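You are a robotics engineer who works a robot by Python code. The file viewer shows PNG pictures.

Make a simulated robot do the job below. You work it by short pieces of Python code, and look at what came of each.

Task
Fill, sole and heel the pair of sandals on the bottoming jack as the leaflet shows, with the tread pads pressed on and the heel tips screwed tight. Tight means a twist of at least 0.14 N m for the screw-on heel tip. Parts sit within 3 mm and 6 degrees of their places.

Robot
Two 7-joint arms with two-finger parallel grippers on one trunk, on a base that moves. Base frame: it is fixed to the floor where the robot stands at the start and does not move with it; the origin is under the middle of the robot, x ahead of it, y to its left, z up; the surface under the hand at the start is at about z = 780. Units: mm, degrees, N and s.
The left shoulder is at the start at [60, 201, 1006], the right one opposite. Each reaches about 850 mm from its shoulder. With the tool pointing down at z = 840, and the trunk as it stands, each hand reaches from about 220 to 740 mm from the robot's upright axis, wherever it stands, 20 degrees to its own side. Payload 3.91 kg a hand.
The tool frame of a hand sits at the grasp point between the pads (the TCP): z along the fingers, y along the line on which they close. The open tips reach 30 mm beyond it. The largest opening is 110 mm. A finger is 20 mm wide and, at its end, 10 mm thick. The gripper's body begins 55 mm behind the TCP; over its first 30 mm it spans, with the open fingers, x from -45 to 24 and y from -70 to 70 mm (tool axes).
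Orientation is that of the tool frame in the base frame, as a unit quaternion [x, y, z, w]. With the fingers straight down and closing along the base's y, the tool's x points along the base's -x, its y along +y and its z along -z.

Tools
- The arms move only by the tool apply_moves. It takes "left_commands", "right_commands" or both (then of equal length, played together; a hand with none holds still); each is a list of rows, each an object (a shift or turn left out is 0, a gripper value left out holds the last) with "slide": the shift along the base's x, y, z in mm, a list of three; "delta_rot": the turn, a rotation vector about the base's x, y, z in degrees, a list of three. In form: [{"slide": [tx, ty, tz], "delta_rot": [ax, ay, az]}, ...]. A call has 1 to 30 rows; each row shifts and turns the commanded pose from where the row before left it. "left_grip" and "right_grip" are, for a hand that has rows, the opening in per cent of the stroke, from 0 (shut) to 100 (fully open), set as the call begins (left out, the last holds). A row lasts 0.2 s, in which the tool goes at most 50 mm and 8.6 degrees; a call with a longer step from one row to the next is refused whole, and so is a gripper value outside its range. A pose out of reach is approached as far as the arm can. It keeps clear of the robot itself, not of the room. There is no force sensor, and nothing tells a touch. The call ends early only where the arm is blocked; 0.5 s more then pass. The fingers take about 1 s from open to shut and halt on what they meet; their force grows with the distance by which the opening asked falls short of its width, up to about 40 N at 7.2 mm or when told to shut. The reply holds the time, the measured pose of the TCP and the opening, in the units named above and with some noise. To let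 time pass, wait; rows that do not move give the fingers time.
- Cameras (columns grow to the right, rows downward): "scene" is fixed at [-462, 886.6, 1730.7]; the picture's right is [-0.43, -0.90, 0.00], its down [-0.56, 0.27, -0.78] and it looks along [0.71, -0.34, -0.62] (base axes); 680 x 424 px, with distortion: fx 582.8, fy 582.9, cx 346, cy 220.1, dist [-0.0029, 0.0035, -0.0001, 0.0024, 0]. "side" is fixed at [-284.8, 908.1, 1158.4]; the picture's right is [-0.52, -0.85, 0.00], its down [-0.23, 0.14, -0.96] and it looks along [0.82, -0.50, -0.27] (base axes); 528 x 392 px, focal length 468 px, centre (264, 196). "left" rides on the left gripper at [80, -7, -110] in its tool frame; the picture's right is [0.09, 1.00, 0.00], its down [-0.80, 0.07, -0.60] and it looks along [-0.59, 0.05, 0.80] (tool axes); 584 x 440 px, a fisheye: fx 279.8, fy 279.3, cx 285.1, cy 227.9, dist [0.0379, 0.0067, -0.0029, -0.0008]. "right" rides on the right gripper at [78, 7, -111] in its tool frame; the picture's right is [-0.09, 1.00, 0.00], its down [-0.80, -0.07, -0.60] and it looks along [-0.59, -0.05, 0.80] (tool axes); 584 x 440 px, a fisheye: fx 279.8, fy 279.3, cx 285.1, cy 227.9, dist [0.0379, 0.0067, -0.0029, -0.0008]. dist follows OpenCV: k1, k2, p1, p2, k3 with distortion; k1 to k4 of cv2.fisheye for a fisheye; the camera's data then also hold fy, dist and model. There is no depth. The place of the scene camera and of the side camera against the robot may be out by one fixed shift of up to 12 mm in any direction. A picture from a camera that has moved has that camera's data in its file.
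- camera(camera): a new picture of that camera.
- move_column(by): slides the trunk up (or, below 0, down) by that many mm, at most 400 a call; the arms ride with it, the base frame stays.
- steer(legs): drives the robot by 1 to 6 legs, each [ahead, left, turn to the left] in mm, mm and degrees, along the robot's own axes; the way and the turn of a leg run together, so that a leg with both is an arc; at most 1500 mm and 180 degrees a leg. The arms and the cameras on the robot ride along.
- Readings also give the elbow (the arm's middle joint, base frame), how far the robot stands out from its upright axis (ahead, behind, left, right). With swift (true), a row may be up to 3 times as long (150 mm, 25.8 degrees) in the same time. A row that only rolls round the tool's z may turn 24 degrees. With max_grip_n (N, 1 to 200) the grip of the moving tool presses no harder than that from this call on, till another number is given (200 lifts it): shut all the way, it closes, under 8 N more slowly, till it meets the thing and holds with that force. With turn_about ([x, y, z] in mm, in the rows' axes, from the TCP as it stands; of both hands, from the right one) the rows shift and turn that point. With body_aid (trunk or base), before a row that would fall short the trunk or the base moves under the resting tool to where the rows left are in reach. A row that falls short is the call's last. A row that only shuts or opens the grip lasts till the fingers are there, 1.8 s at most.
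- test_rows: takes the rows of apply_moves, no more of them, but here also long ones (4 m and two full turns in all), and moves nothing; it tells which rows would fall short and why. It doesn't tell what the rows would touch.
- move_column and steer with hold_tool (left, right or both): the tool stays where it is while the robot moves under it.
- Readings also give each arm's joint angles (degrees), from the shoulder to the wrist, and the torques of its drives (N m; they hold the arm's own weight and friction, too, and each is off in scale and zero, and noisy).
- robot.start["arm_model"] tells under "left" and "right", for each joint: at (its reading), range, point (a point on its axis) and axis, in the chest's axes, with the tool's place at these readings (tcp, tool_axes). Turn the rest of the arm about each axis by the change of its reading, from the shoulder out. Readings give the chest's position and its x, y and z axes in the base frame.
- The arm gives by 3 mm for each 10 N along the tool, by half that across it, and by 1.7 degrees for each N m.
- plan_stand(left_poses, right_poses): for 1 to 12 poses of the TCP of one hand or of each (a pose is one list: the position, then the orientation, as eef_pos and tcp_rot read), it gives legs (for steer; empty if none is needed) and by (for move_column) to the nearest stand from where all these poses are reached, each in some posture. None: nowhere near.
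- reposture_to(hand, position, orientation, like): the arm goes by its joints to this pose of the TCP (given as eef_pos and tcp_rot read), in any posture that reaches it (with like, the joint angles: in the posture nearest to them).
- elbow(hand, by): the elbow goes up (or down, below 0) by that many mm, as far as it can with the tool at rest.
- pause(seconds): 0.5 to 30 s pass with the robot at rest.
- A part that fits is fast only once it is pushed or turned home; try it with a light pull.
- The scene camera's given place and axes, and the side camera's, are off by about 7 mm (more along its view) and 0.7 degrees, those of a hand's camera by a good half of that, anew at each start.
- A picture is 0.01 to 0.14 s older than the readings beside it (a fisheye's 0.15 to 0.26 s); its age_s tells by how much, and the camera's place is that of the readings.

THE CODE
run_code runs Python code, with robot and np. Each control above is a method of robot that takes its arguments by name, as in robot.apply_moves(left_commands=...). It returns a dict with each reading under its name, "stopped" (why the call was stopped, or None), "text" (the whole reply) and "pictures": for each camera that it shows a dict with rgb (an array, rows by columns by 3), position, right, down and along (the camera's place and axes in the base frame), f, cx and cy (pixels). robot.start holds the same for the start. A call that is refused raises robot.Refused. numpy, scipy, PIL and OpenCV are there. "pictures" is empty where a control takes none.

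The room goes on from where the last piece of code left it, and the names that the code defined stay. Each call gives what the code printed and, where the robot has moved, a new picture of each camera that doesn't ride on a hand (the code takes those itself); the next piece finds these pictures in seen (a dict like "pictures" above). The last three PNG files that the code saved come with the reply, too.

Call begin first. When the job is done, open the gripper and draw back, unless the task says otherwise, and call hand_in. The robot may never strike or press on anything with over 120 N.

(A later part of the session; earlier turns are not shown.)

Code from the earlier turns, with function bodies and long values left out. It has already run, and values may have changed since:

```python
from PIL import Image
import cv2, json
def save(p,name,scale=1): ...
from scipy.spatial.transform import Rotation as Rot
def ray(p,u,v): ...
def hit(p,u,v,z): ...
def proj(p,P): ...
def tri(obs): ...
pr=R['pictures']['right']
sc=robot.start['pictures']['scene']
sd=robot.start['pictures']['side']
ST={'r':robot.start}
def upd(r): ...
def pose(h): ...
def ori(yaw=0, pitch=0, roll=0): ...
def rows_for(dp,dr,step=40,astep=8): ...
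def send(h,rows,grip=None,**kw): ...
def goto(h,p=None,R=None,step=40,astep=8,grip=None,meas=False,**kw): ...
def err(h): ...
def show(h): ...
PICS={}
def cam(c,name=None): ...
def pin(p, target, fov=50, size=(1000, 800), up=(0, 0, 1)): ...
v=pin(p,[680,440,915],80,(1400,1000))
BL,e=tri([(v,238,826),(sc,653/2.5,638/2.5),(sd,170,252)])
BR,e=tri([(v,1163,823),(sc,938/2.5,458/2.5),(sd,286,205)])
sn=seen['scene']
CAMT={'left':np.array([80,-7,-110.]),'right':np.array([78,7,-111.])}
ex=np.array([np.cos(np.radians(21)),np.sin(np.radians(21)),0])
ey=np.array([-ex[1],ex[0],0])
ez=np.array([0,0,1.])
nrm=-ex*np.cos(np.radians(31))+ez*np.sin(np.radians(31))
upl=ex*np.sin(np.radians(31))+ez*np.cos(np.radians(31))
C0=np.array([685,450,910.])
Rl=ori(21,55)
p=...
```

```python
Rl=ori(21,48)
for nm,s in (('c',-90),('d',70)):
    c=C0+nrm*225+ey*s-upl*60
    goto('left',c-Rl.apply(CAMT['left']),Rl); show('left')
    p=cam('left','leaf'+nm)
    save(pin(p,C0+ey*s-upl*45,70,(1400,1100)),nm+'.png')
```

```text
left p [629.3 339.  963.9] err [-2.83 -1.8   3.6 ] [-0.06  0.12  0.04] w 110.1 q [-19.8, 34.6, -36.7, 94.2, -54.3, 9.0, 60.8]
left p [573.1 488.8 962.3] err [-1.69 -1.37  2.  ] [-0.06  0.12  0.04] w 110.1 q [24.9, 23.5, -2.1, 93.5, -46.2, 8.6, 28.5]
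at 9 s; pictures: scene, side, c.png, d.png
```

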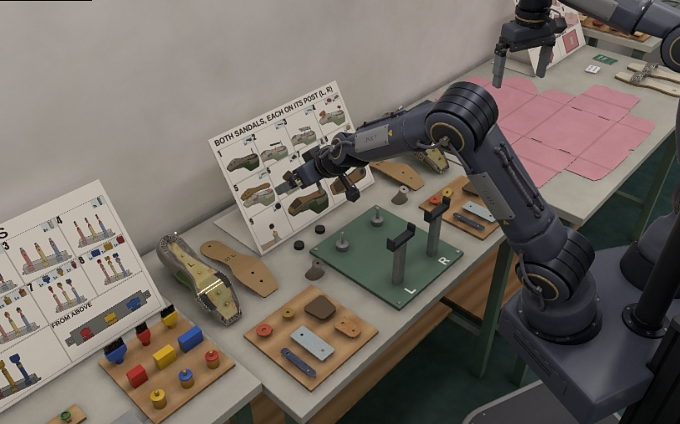

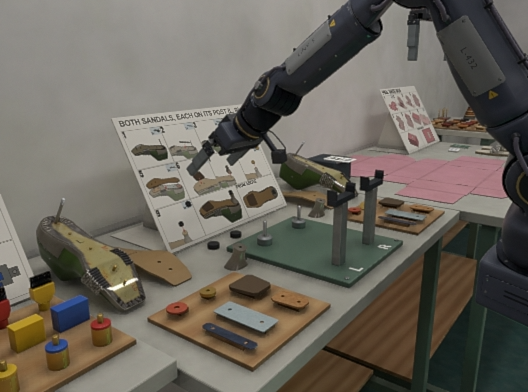

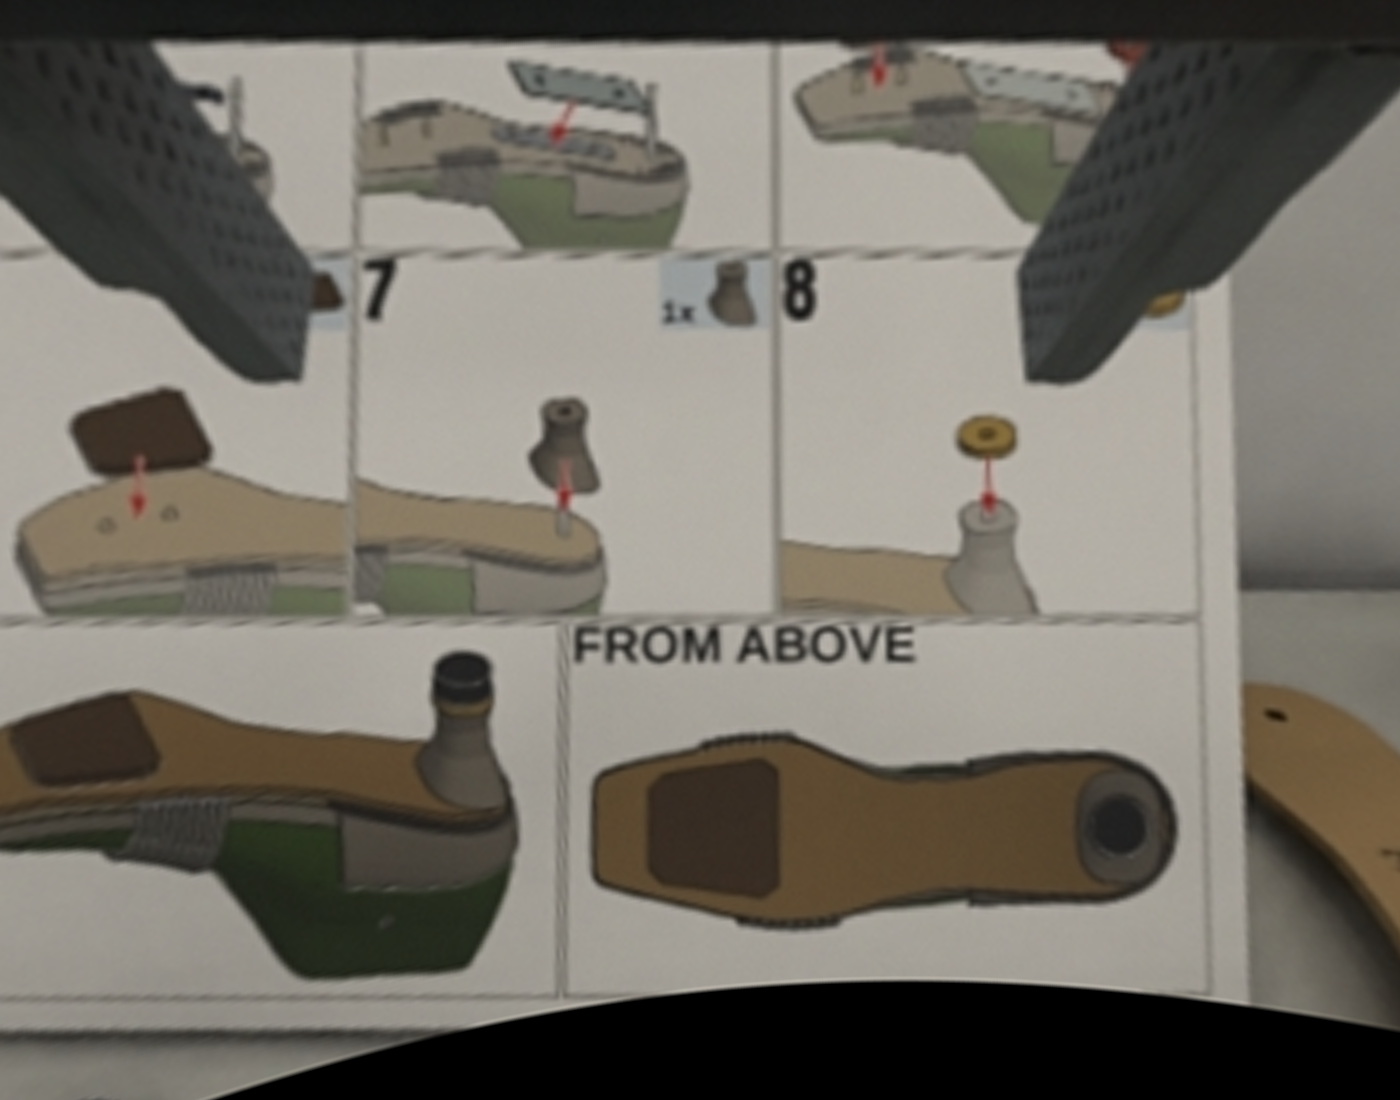

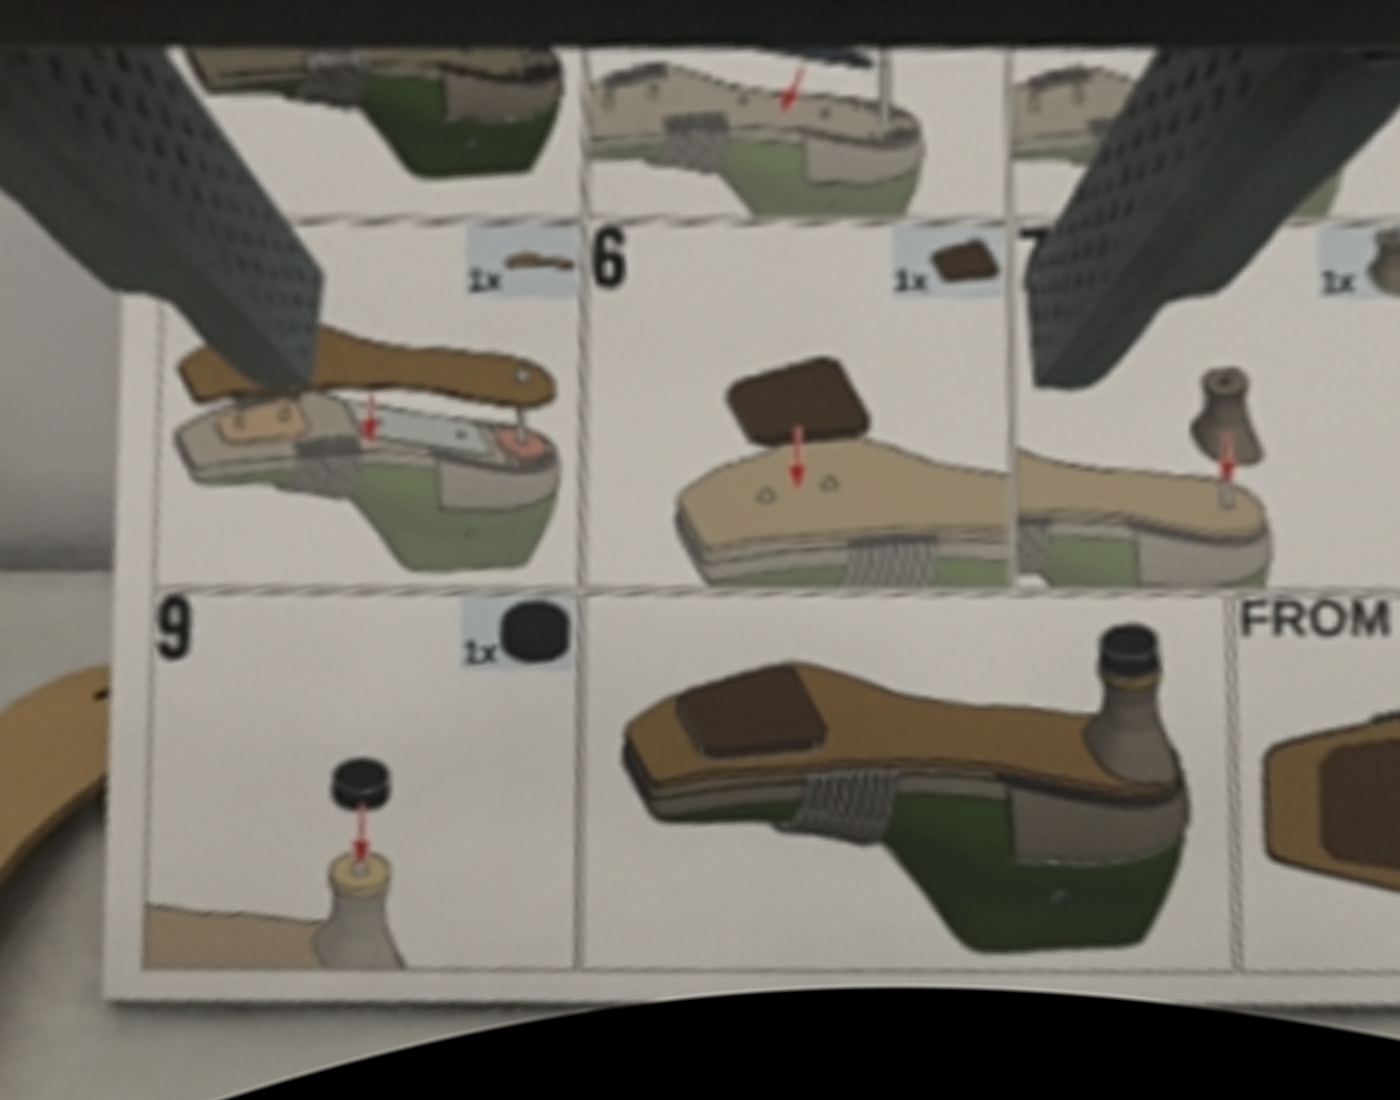

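```python
goto('left',[480,440,1120],ori(21,20))
goto('left',[300,380,1120],ori(21,-25)); show('left')
p=cam('left'); save(p,'l.png',2)
print(ST['r']['text'])
for uv in [(405,187),(815,0),(600,85)]:
    P=hit(pr,uv[0]/2,uv[1]/2,785);print(P,P@ex,P@ey)
```

```text
left p [ 298.7  381.  1123.4] err [-1.3  1.   3.4] [0.07 0.17 0.23] w 110.1 q [28.9, 3.6, 13.7, 82.9, -17.6, 113.2, 6.2]
clock: 12.6
left_eef_pos: [298.7, 381.0, 1123.4]
left_tcp_rot: [-0.18, 0.959, -0.039, -0.214]
left_gripper_width: 110.1
left_joint angles: [28.9, 3.6, 13.7, 82.9, -17.6, 113.2, 6.2]
left_joint torques: [-3.38, -8.58, 1.54, -5.19, 0.25, 0.73, 0.0]
left_elbow: [79.2, 325.6, 1321.7]
right_eef_pos: [445.6, 13.4, 1187.5]
right_tcp_rot: [0.0, 1.0, -0.002, -0.001]
right_gripper_width: 110.1
right_joint angles: [-53.4, 37.4, -26.7, 51.5, -1.5, 104.7, 29.9]
right_joint torques: [-3.98, -9.05, 0.32, -4.49, 0.08, -0.06, -0.01]
right_elbow: [182.3, -142.5, 1314.7]
left joints allow a turn about the tool's z of: [180.0, -160.0]
trunk travel left (down, up): [-450.0, 140.0]
robot x, y, heading: [-0.1, 3.1, -0.1]
stands out: [497.0, 287.0, 462.0, 297.0]
chest position: [1.4, 1.0, 1005.8]
chest axes: [[1.0, 0.0, -0.0015], [0.0, 1.0, -0.0011], [0.0015, 0.0011, 1.0]]
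[ 430.52 -135.64  785.  ] 353.31752600936153 -280.9178113739652
[282.42 236.32 785.  ] 348.3557241130075 119.41182523830047
[360.69  45.81 785.  ] 353.14995348218 -86.4934286719877
at 13 s; pictures: scene, side, l.png
```

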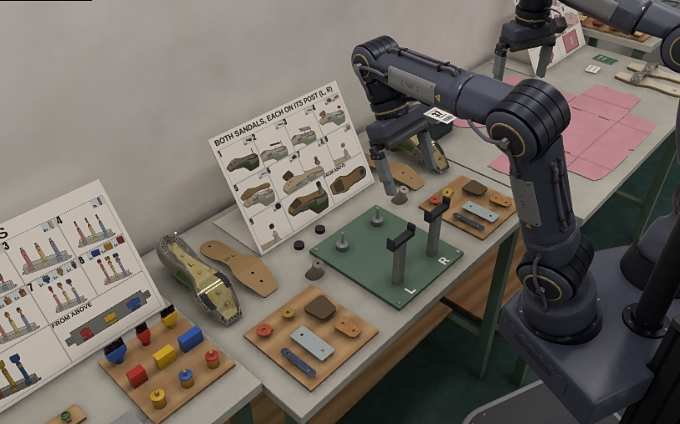

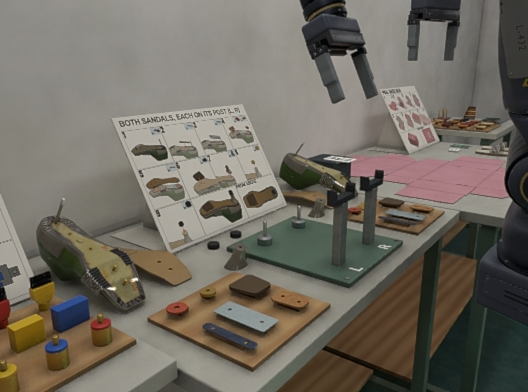

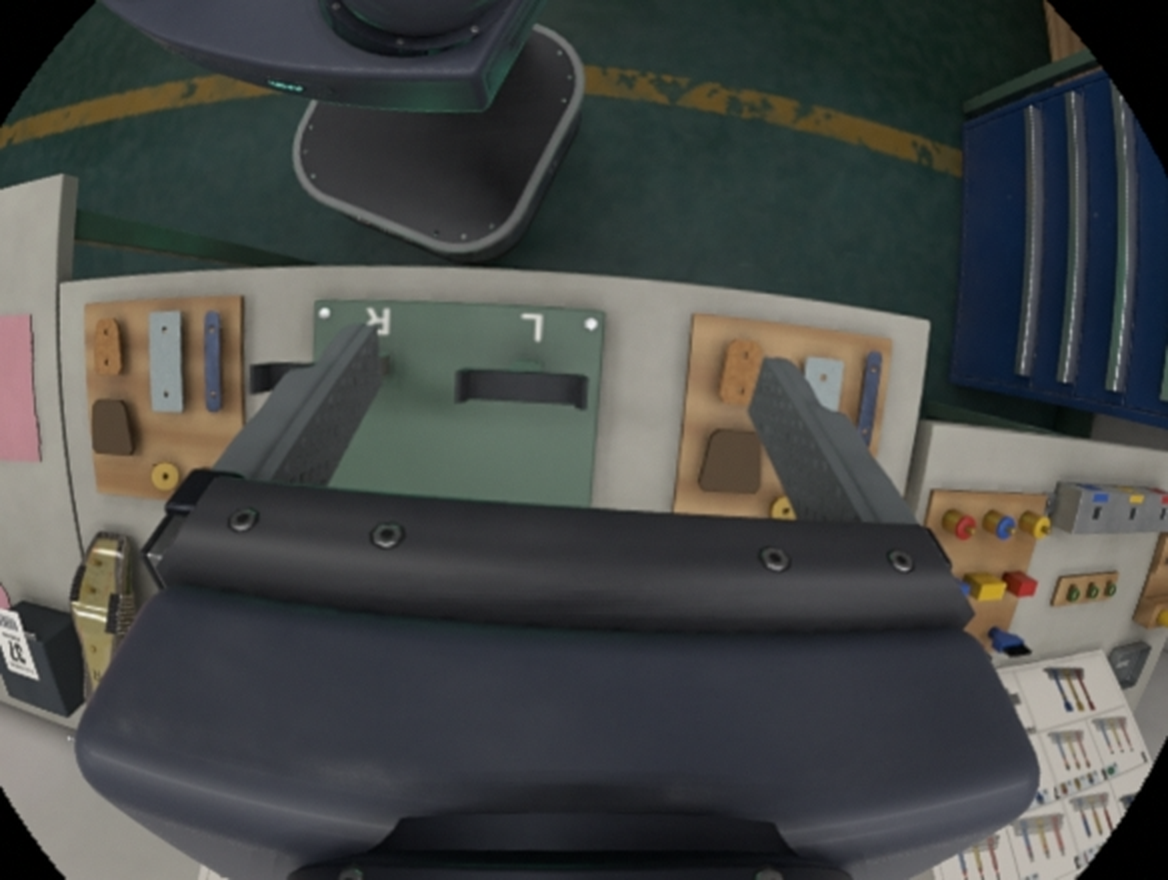

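```python
goto('left',[400,330,1130],ori(0,0))
r=upd(robot.steer(legs=[[0,0,21.6],[30,162,0]])); print(r['text'])
CMD={h:pose(h) for h in('left','right')}
```

```text
clock: 17.1
left_eef_pos: [215.9, 614.9, 1133.2]
left_tcp_rot: [-0.19, 0.982, -0.002, -0.002]
left_gripper_width: 110.1
left_joint angles: [20.1, 4.5, 21.0, 82.0, -21.6, 93.9, -0.3]
left_joint torques: [-3.72, -8.72, 1.78, -5.11, 0.18, 0.16, -0.01]
left_elbow: [-74.1, 497.6, 1319.6]
right_eef_pos: [377.3, 340.9, 1187.7]
right_tcp_rot: [-0.188, 0.982, -0.002, -0.001]
right_gripper_width: 110.1
right_joint angles: [-53.5, 37.4, -26.7, 51.5, -1.5, 104.7, 29.9]
right_joint torques: [-4.16, -10.31, 0.42, -4.28, 0.04, -0.02, 0.03]
right_elbow: [190.5, 102.4, 1315.2]
trunk travel left (down, up): [-450.0, 140.0]
robot x, y, heading: [-33.0, 161.5, 21.5]
stands out: [497.0, 287.0, 400.0, 297.0]
chest position: [-32.1, 165.5, 1005.2]
chest axes: [[0.9298, 0.3682, -0.0016], [-0.3682, 0.9298, -0.0012], [0.0011, 0.0018, 1.0]]
at 17 s; pictures: scene, side
```

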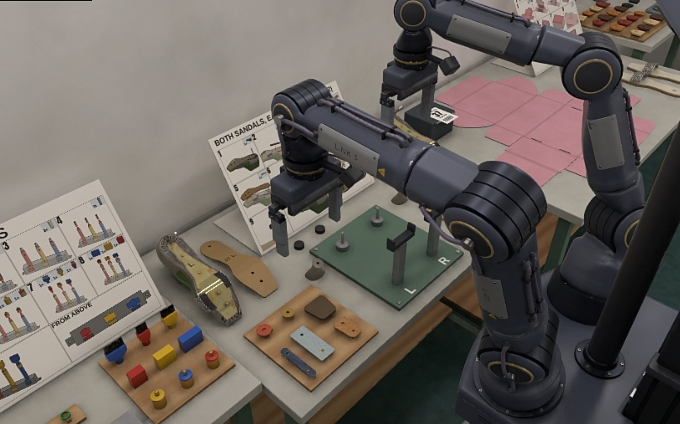

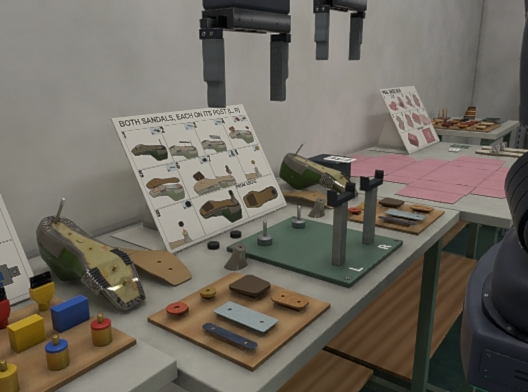

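```python
TY=21.6; RT=Rot.from_euler('z',TY,degrees=True); OT=np.array([-33,161.5,0.])
def toT(p): return RT.inv().apply(np.array(p,float)-OT)
def frT(p): return RT.apply(np.array(p,float))+OT
def pose(h):
    r=ST['r']; return toT(r[h+'_eef_pos']),RT.inv()*Rot.from_quat(r[h+'_tcp_rot'])
def rows_for(dp,dr,step=40,astep=8):
    n=max(1,int(np.ceil(np.linalg.norm(dp)/step)),int(np.ceil(np.linalg.norm(dr)/astep)))
    return [{'slide':(RT.apply(np.array(dp,float))/n).tolist(),'delta_rot':(RT.apply(np.array(dr,float))/n).tolist()} for _ in range(n)]
def picT(p):
    q=dict(p); q['position']=toT(p['position'])
    for k in('right','down','along'): q[k]=RT.inv().apply(np.array(p[k],float))
    return q
CMD={h:pose(h) for h in('left','right')}
for i in range(6):
    r=robot.camera(camera='left'); p=r['pictures']['left']
    print(list(r.keys()) if i==0 else '',p['position'],np.round(np.array(p['along'])*1e4),np.round(np.array(p['right'])*1e4))
for i in range(5):
    r=upd(robot.pause(seconds=0.5)); p=robot.camera(camera='left')['pictures']['left']
    pp=np.array(r['left_eef_pos']);Rr=Rot.from_quat(r['left_tcp_rot'])
    print(r['left_eef_pos'],r['left_tcp_rot'],r['left_joint torques'],p['position'],Rr.inv().apply(p['position']-pp),Rr.inv().apply(p['along'])*100,Rr.inv().apply(p['right'])*100)
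```

```text
['stopped', 'text', 'taken', 'pictures'] [ 146.   581.1 1244. ] [ 5298.  2658. -8054.] [-4529.  8916.   -36.]
 [ 146.   581.1 1244. ] [ 5298.  2658. -8054.] [-4529.  8916.   -36.]
 [ 146.   581.1 1244. ] [ 5298.  2658. -8054.] [-4529.  8916.   -36.]
 [ 146.   581.1 1244. ] [ 5298.  2658. -8054.] [-4529.  8916.   -36.]
 [ 146.   581.1 1244. ] [ 5298.  2658. -8054.] [-4529.  8916.   -36.]
 [ 146.   581.1 1244. ] [ 5298.  2658. -8054.] [-4529.  8916.   -36.]
[215.5, 615.6, 1134.5] [-0.19, 0.982, -0.002, -0.002] [-3.59, -8.61, 1.7, -5.35, 0.15, 0.14, -0.05] [ 144.9  580.6 1244.4] [  79.07   -6.49 -109.51] [-59.45   5.02  80.26] [ 8.69 99.62  0.21]
[215.5, 615.4, 1134.5] [-0.19, 0.982, -0.002, -0.002] [-3.4, -8.77, 1.77, -5.48, 0.13, 0.15, -0.05] [ 144.9  580.5 1244.4] [  79.04   -6.39 -109.51] [-59.45   5.02  80.26] [ 8.68 99.62  0.2 ]
[215.5, 615.4, 1134.5] [-0.19, 0.982, -0.002, -0.002] [-3.46, -8.74, 1.91, -5.28, 0.14, 0.16, -0.03] [ 144.9  580.5 1244.4] [  79.04   -6.39 -109.51] [-59.45   5.02  80.26] [ 8.69 99.62  0.2 ]
[215.5, 615.5, 1134.5] [-0.19, 0.982, -0.002, -0.002] [-3.61, -8.47, 1.84, -5.39, 0.13, 0.14, -0.07] [ 144.9  580.5 1244.4] [  79.07   -6.49 -109.51] [-59.45   5.02  80.26] [ 8.69 99.62  0.2 ]
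[215.5, 615.5, 1134.5] [-0.19, 0.982, -0.002, -0.002] [-3.68, -8.63, 1.96, -5.45, 0.2, 0.14, -0.03] [ 144.9  580.5 1244.4] [  79.07   -6.49 -109.51] [-59.45   5.02  80.26] [ 8.69 99.62  0.2 ]
at 20 s; pictures: scene, side
```

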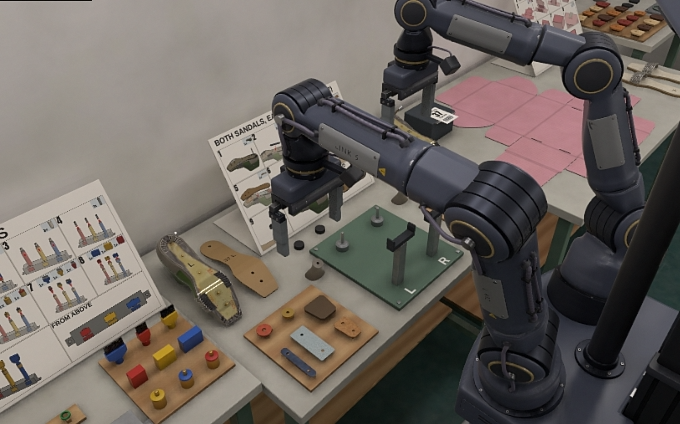

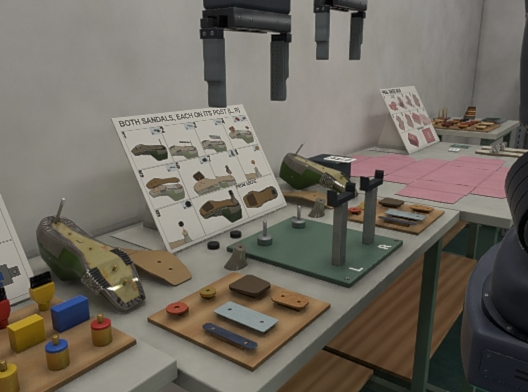

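```python
def settle(t=0.6): return upd(robot.pause(seconds=t))
def cam(c,name=None,wait=0.6):
    if wait: settle(wait)
    p=picT(robot.camera(camera=c)['pictures'][c])
    if c in('left','right'):
        p['tcp']=pose(c); p['hand']=c; p['cmd']=CMD[c]; p['q']=ST['r'][c+'_joint angles']; p['w']=ST['r'][c+'_gripper_width']
    if name:PICS[name]=p
    return p
def ortho(p,c,z,half=(100,100),s=4):
    # top view, up = +a, left = +b
    aa=c[0]+half[0]-np.arange(int(2*half[0]*s))/s; bb=c[1]+half[1]-np.arange(int(2*half[1]*s))/s
    B,A=np.meshgrid(bb,aa); Z=z(A,B) if callable(z) else np.full_like(A,z)
    m=proj(p,np.stack([A,B,Z],-1)).astype(np.float32)
    return cv2.remap(p['rgb'],m[...,0],m[...,1],cv2.INTER_CUBIC)
def grid(im,c,half,s,d=20):
    im=im.copy()
    for a in np.arange(np.ceil((c[0]-half[0])/d)*d,c[0]+half[0],d):
        y=int(round((c[0]+half[0]-a)*s));cv2.line(im,(0,y),(12,y),(255,255,0),1);cv2.putText(im,'%d'%a,(14,y+4),0,0.4,(255,255,0),1)
    for b in np.arange(np.ceil((c[1]-half[1])/d)*d,c[1]+half[1],d):
        x=int(round((c[1]+half[1]-b)*s));cv2.line(im,(x,0),(x,12),(255,255,0),1);cv2.putText(im,'%d'%b,(x-12,24),0,0.4,(255,255,0),1)
    return im
def sv(im,n): Image.fromarray(im).save(n)
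def viewpose(h,target,dist,yaw=0,pitch=0,roll=0,off=14):
    # hand pose so that target lies 'off' deg from tool z towards the fingers, at dist from camera
    R=ori(yaw,pitch,roll); d=R.apply([-np.sin(np.radians(off)),0,np.cos(np.radians(off))])
    c=np.array(target,float)-d*dist
    return c-R.apply(CAMT[h]),R
goto('right',[430,-250,1130],ori(0,0))
views=[(0,-14,0),(0,15,0),(0,-35,0),(45,-10,0),(85,0,0),(-40,-10,0),(0,-10,22),(0,-10,-22),(-70,0,0)]
for i,(y,pt,ro) in enumerate(views):
    P,Rr=viewpose('left',[440,305,790],270,y,pt,ro)
    goto('left',P,Rr); p=cam('left','Lt%d'%i); show('left')
    pp,Rm=p['tcp']; print('   cam in tool',Rm.inv().apply(p['position']-pp),Rr.inv().apply(p['position']-P))
save(PICS['Lt0'],'l.png',2)
sv(grid(ortho(PICS['Lt0'],(440,305),795,(130,130),4),(440,305),(130,130),4),'o.png')
```

```text
left p [492.65 313.35 935.1 ] err [1.63 1.35 1.19] [-0.17 -0.17  0.02] w 110.1 q [16.8, 35.7, 15.8, 77.5, -29.5, 83.1, 7.1]
   cam in tool [  79.49   -8.79 -110.89] [  78.51   -7.09 -112.23]
left p [415.3 314.4 940.2] err [ 0.46  2.4  -0.4 ] [-0.09 -0.19  0.01] w 110.1 q [26.3, 7.7, 16.6, 115.8, -28.5, 41.2, 6.1]
   cam in tool [  79.03   -6.77 -111.38] [  79.06   -4.25 -110.63]
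left p [539.77 310.93 906.9 ] err [ 0.57 -1.07  0.83] [-0.2  -0.12  0.09] w 110.1 q [11.9, 60.4, 12.8, 42.0, -31.1, 112.7, 1.2]
   cam in tool [  79.39   -7.21 -110.9 ] [  79.64   -7.81 -111.76]
left p [464.11 339.6  938.1 ] err [0.17 0.76 0.98] [-0.01  0.02  0.14] w 110.1 q [21.8, 27.0, 11.2, 86.2, -20.1, 72.8, 41.6]
   cam in tool [  79.1    -6.54 -111.03] [  78.56   -6.29 -112.14]
left p [433.24 323.32 943.6 ] err [-1.06  3.08  1.62] [ 0.13  0.22 -0.02] w 110.1 q [11.8, 17.6, 2.9, 100.6, -23.9, 60.8, 87.5]
   cam in tool [  79.8    -8.29 -110.99] [  77.04   -7.38 -112.42]
left p [476.66 286.01 939.2 ] err [0.87 1.91 2.08] [-0.25  0.    0.06] w 110.1 q [17.0, 30.8, 22.3, 88.8, -37.9, 76.5, -21.4]
   cam in tool [  78.66   -7.05 -109.44] [  79.87   -4.68 -111.2 ]
left p [479.27 256.48 928.8 ] err [-0.11  1.92 -0.01] [ 0.04 -0.39 -0.31] w 110.1 q [1.0, 35.9, 12.8, 89.6, -47.0, 81.2, 28.9]
   cam in tool [  79.46   -7.43 -110.94] [  80.49   -5.66 -109.53]
left p [478.38 373.2  922.9 ] err [-0.09  4.78 -0.74] [ 0.19 -0.69 -0.07] w 110.1 q [35.7, 35.4, 20.3, 73.6, -12.4, 82.0, -12.0]
   cam in tool [  78.69   -7.97 -111.16] [  79.9    -3.24 -111.37]
left p [452.78 296.33 941.7 ] err [ 1.18  2.73 -0.28] [-0.17 -0.32 -0.12] w 110.1 q [31.3, 23.3, 33.0, 98.6, -36.0, 65.7, -54.2]
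   cam in tool [  79.17   -6.77 -109.7 ] [  81.86   -5.03 -109.02]
at 46 s; pictures: scene, side, l.png, o.png
```

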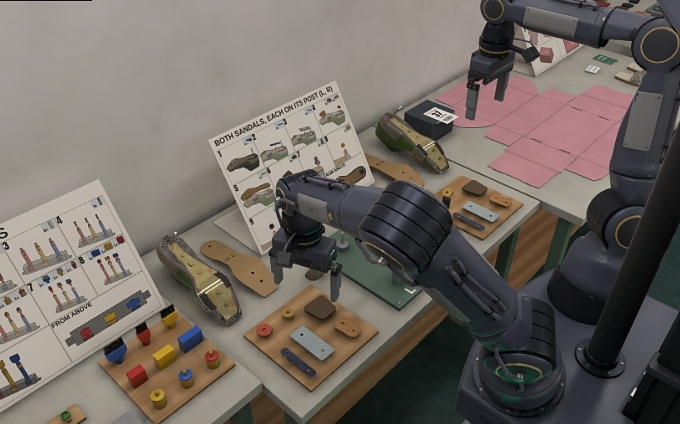

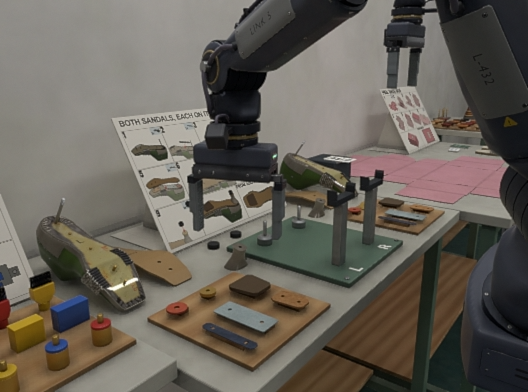

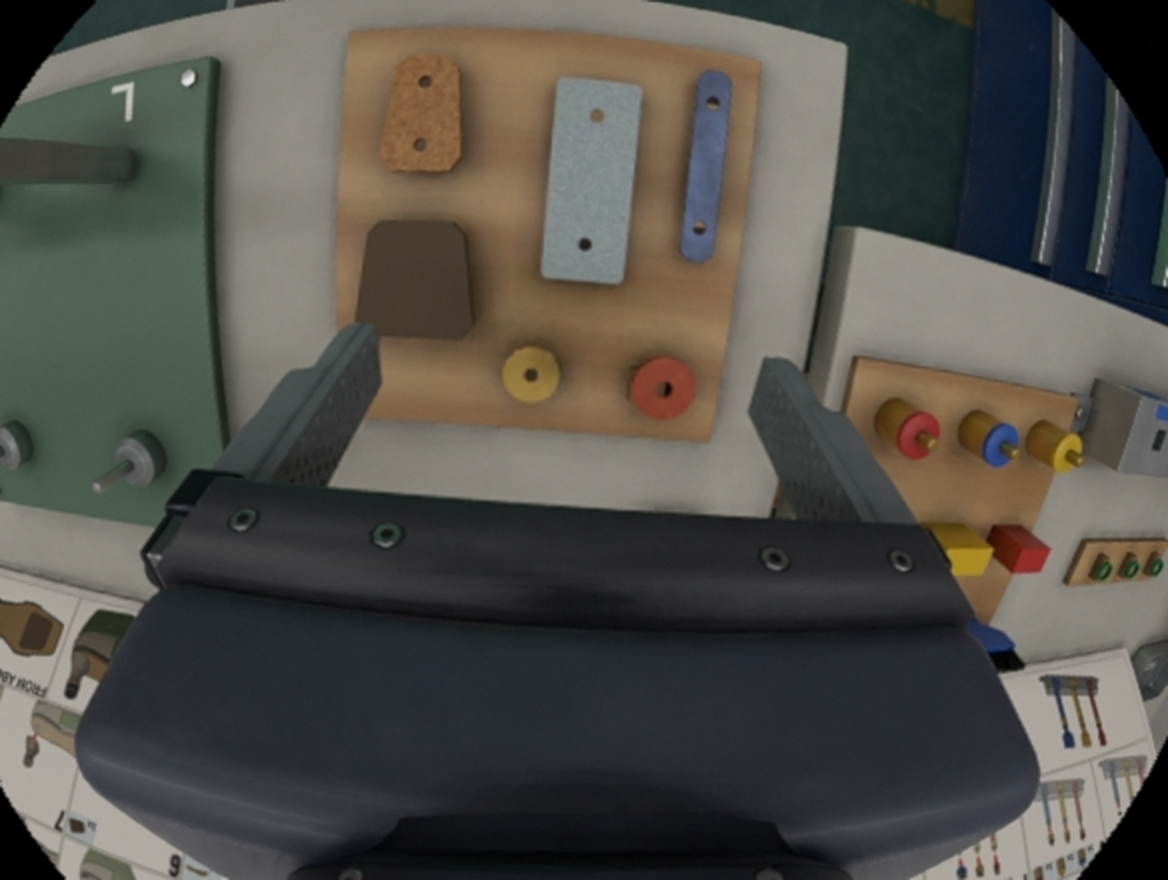

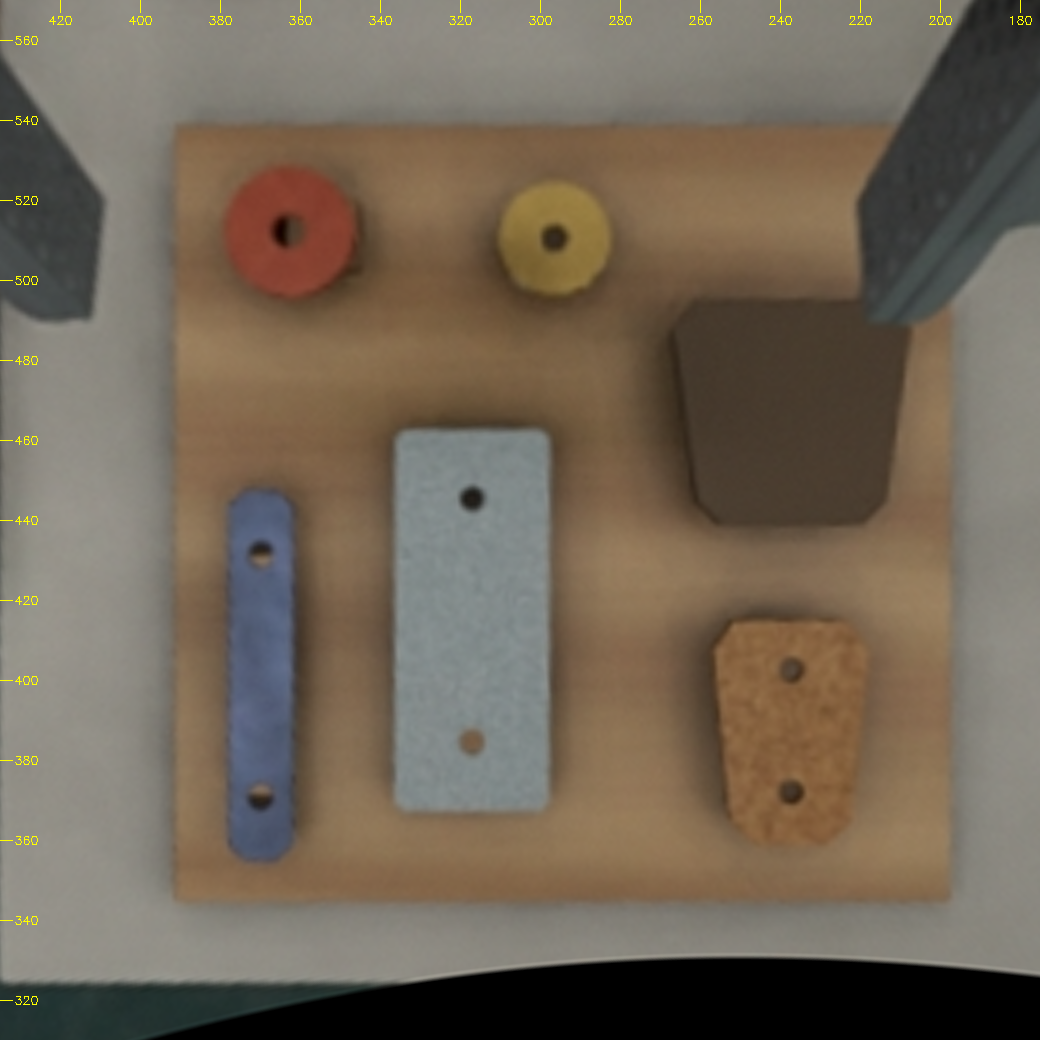

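```python
LC=toT([680,448,910]);print(LC)
goto('left',[450,296,1090],ori(-20,10))
lv=[(0,45,0,0,300),(25,45,0,0,290),(-30,45,0,0,290),(0,62,0,0,300),(0,25,0,0,300),(-10,45,0,45,290),(-10,45,0,-45,290),(-20,35,0,-80,280),(10,35,0,70,280),(0,45,0,0,250),(-15,40,0,20,360),(15,30,0,-25,340)]
def lview(h,y,pt,ro,spin,dist):
    R=ori(y,pt,ro)*Rot.from_euler('z',spin,degrees=True); d=R.apply([-np.sin(np.radians(14)),0,np.cos(np.radians(14))])
    return LC-d*dist-R.apply(CAMT[h]),R
for v_ in lv:
    P,Rr=lview('left',*v_); 
    nT=np.array([-np.cos(np.radians(31)),0,np.sin(np.radians(31))])
    tips=[P+Rr.apply([x,y,30]) for x in(-10,10) for y in(-65,65)]
    print(v_,P,'clear',min((t-LC)@nT for t in tips).round(),'cam',P+Rr.apply(CAMT['left']))
```

```text
[768.4    3.91 910.  ]
(0, 45, 0, 0, 300) [ 645.6    10.91 1043.3 ] clear 142.0 cam [ 511.25    3.91 1064.51]
(25, 45, 0, 0, 290) [ 661.91  -38.02 1038.15] clear 104.0 cam [ 543.11 -101.15 1059.36]
(-30, 45, 0, 0, 290) [ 672.97   67.08 1038.15] clear 92.0 cam [ 553.12  128.2  1059.36]
(0, 62, 0, 0, 300) [ 611.99   10.91 1001.57] clear 151.0 cam [477.31   3.91 982.58]
(0, 25, 0, 0, 300) [ 698.59   10.91 1077.26] clear 116.0 cam [ 579.6     3.91 1143.14]
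(-10, 45, 0, 45, 290) [ 657.     21.51 1039.61] clear 115.0 cam [ 546.52   93.41 1073.89]
(-10, 45, 0, -45, 290) [ 652.52   36.43 1032.61] clear 127.0 cam [ 529.29   -4.3  1073.89]
(-20, 35, 0, -80, 280) [ 682.13   49.45 1039.71] clear 91.0 cam [ 590.1    -2.19 1125.8 ]
(10, 35, 0, 70, 280) [ 687.34  -19.65 1048.62] clear 90.0 cam [ 585.19   36.24 1119.26]
(0, 45, 0, 0, 250) [ 688.46   10.91 1017.55] clear 92.0 cam [ 554.11    3.91 1038.76]
(-15, 40, 0, 20, 360) [ 618.99   53.26 1090.57] clear 171.0 cam [ 498.67  107.02 1124.98]
(15, 30, 0, -25, 340) [ 656.62  -20.46 1097.94] clear 138.0 cam [ 555.71  -89.07 1158.43]
at 47 s; pictures: scene, side
```

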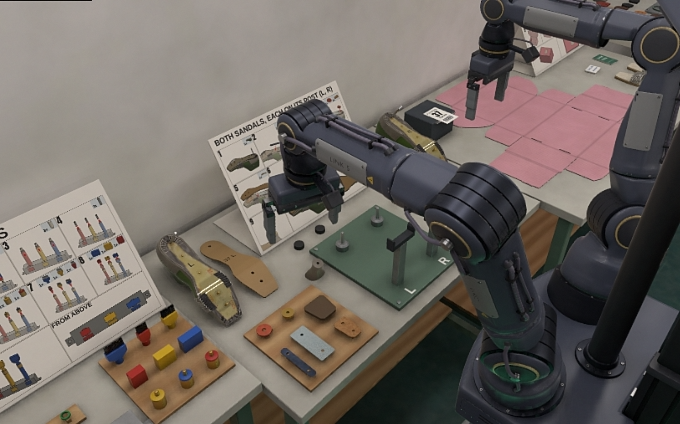

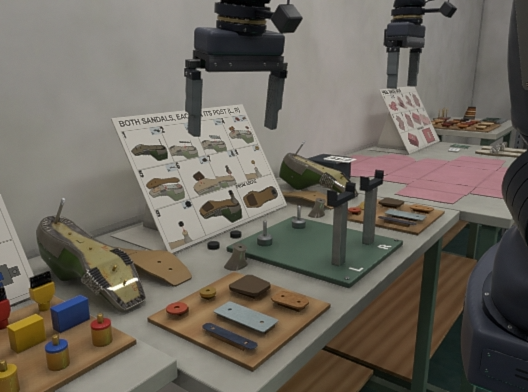

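```python
lv[3]=(0,55,0,0,300)
def reach(h,P,R):
    p0,R0=CMD[h]
    t=robot.test_rows(**{h+'_commands':[{'slide':RT.apply(np.array(P,float)-p0).tolist(),'delta_rot':RT.apply((R*R0.inv()).as_rotvec(degrees=True)).tolist()}]})['text']
    return t.startswith('every'),t
goto('right',[400,-330,1130],ori(0,0))
for i,v_ in enumerate(lv):
    P,Rr=lview('left',*v_); ok,t=reach('left',P,Rr)
    if not ok: print(i,t); continue
    goto('left',P,Rr); p=cam('left','Lc%d'%i); show('left')
goto('left',[400,330,1130],ori(0,0))
for i,v_ in enumerate(lv):
    y,pt,ro,sp,d=v_
    P,Rr=lview('right',-y,pt,-ro,-sp,d); ok,t=reach('right',P,Rr)
    if not ok: print(i,t); continue
    goto('right',P,Rr); p=cam('right','Rc%d'%i); show('right')
goto('right',[400,-330,1130],ori(0,0))
ims=[cv2.resize(PICS[k]['rgb'],(389,293)) for k in PICS if k[:2] in('Lc','Rc')]
while len(ims)%4: ims.append(ims[0]*0)
sv(np.vstack([np.hstack(ims[i:i+4]) for i in range(0,len(ims),4)]),'o.png')
```

```text
left p [ 648.52   11.9  1043.5 ] err [2.92 0.99 0.2 ] [ 0.2   0.08 -0.06] w 110.1 q [-16.7, 43.2, 20.2, 76.0, -72.2, 49.2, 63.9]
left p [ 662.83  -37.54 1038.  ] err [ 0.91  0.48 -0.15] [ 0.04 -0.08  0.09] w 110.1 q [-30.9, 59.2, 12.8, 52.2, -71.4, 71.5, 80.6]
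left p [ 674.54   70.   1037.4 ] err [ 1.56  2.92 -0.75] [-0.01 -0.17 -0.14] w 110.1 q [9.8, 44.4, 41.5, 73.9, -52.8, 38.6, 9.1]
left p [ 624.4    12.09 1021.  ] err [0.08 1.18 1.05] [ 0.21 -0.05 -0.31] w 110.1 q [-22.9, 39.9, 9.9, 90.6, -93.0, 39.9, 90.8]
left p [ 700.02   11.84 1077.9 ] err [1.42 0.93 0.64] [ 0.42 -0.12 -0.13] w 110.1 q [-21.4, 63.6, 24.0, 23.4, -51.1, 82.2, 26.8]
left p [ 657.14   22.25 1040.1 ] err [0.14 0.74 0.49] [-0.23 -0.38 -0.31] w 110.1 q [-9.3, 42.5, 25.4, 77.1, -69.3, 42.0, 5.6]
left p [ 652.87   36.74 1032.7 ] err [0.35 0.31 0.09] [ 0.33 -0.24  0.18] w 110.1 q [-16.0, 39.4, 11.7, 79.8, -60.4, 35.3, 92.6]
left p [ 681.55   49.69 1038.1 ] err [-0.58  0.24 -1.61] [0.58 0.   0.24] w 110.1 q [-9.1, 46.4, 20.4, 61.0, -41.6, 50.7, 94.1]
left p [ 689.05  -21.03 1049.4 ] err [ 1.7  -1.38  0.78] [ 0.01 -0.26 -0.23] w 110.1 q [-21.8, 59.4, 24.7, 44.2, -64.8, 70.3, -15.8]
left p [ 688.92    9.35 1017.4 ] err [ 0.46 -1.56 -0.15] [ 0.15  0.13 -0.23] w 110.1 q [-17.5, 49.9, 16.0, 67.4, -69.4, 45.8, 59.3]
left p [ 620.81   51.91 1088.4 ] err [ 1.82 -1.35 -2.17] [-0.07 -0.41  0.07] w 110.1 q [-4.6, 34.2, 31.1, 77.8, -54.7, 49.5, 13.3]
left p [ 657.39  -21.4  1097.3 ] err [ 0.77 -0.94 -0.64] [ 0.38  0.02 -0.14] w 110.1 q [-28.8, 57.3, 15.7, 36.4, -52.9, 81.0, 76.7]
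right p [ 644.26   -5.66 1043.1 ] err [-0.63 -2.57  1.92] [ 0.04  0.   -0.01] w 110.1 q [-50.3, 46.3, -36.1, 77.0, -20.4, 30.1, 37.9]
right p [ 659.79   44.97 1036.8 ] err [-1.48 -1.16  0.77] [ 0.27 -0.03 -0.21] w 110.1 q [-54.7, 65.2, -45.7, 53.1, -16.1, 54.9, 62.6]
right p [ 671.19  -60.96 1036.  ] err [-1.17 -1.34 -0.03] [0.01 0.02 0.15] w 110.1 q [-12.4, 38.5, 2.9, 74.2, -10.6, 29.6, -15.6]
right p [ 622.26   -4.16 1018.1 ] err [-1.72 -1.07  0.36] [ 0.07 -0.23  0.17] w 110.1 q [-64.5, 53.0, -54.8, 91.2, -13.2, 9.4, 42.0]
right p [ 694.74   -3.93 1074.6 ] err [-2.46 -0.84 -0.91] [-0.09 -0.14 -0.01] w 110.1 q [-32.6, 62.3, -27.4, 27.2, -2.9, 75.7, 18.6]
right p [ 655.55  -17.88 1038.2 ] err [-1.4  -2.74  0.3 ] [0.06 0.15 0.25] w 110.1 q [-38.9, 42.2, -23.4, 77.4, -21.5, 26.7, -20.8]
right p [ 648.96  -28.82 1030.5 ] err [-3.02 -1.55 -0.4 ] [-0.03 -0.51  0.03] w 110.1 q [-49.9, 46.0, -43.9, 80.7, 11.3, 23.0, 45.0]
right p [ 680.52  -41.75 1040.2 ] err [-1.21 -2.06  1.51] [ 0.02 -0.04 -0.03] w 110.1 q [-39.7, 50.4, -42.0, 62.3, 22.4, 45.4, 61.2]
right p [ 685.1    22.26 1046.4 ] err [-1.93 -3.36 -1.01] [-0.03  0.31  0.04] w 110.1 q [-42.0, 59.9, -31.7, 45.5, -12.1, 58.3, -31.8]
right p [ 685.61   -5.8  1013.5 ] err [-2.14 -2.71 -1.92] [0.01 0.12 0.1 ] w 110.1 q [-48.7, 56.3, -44.9, 68.4, 1.4, 29.1, 22.3]
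right p [ 615.63  -50.26 1087.9 ] err [-2.76 -3.94 -0.7 ] [0.15 0.06 0.13] w 110.1 q [-42.6, 33.0, -29.0, 79.2, -6.6, 37.2, -15.7]
right p [ 653.74   27.26 1093.7 ] err [-2.06 -2.12 -2.47] [ 0.29 -0.03  0.14] w 110.1 q [-48.3, 61.6, -49.7, 39.0, 6.7, 71.9, 59.8]
at 120 s; pictures: scene, side, o.png
```

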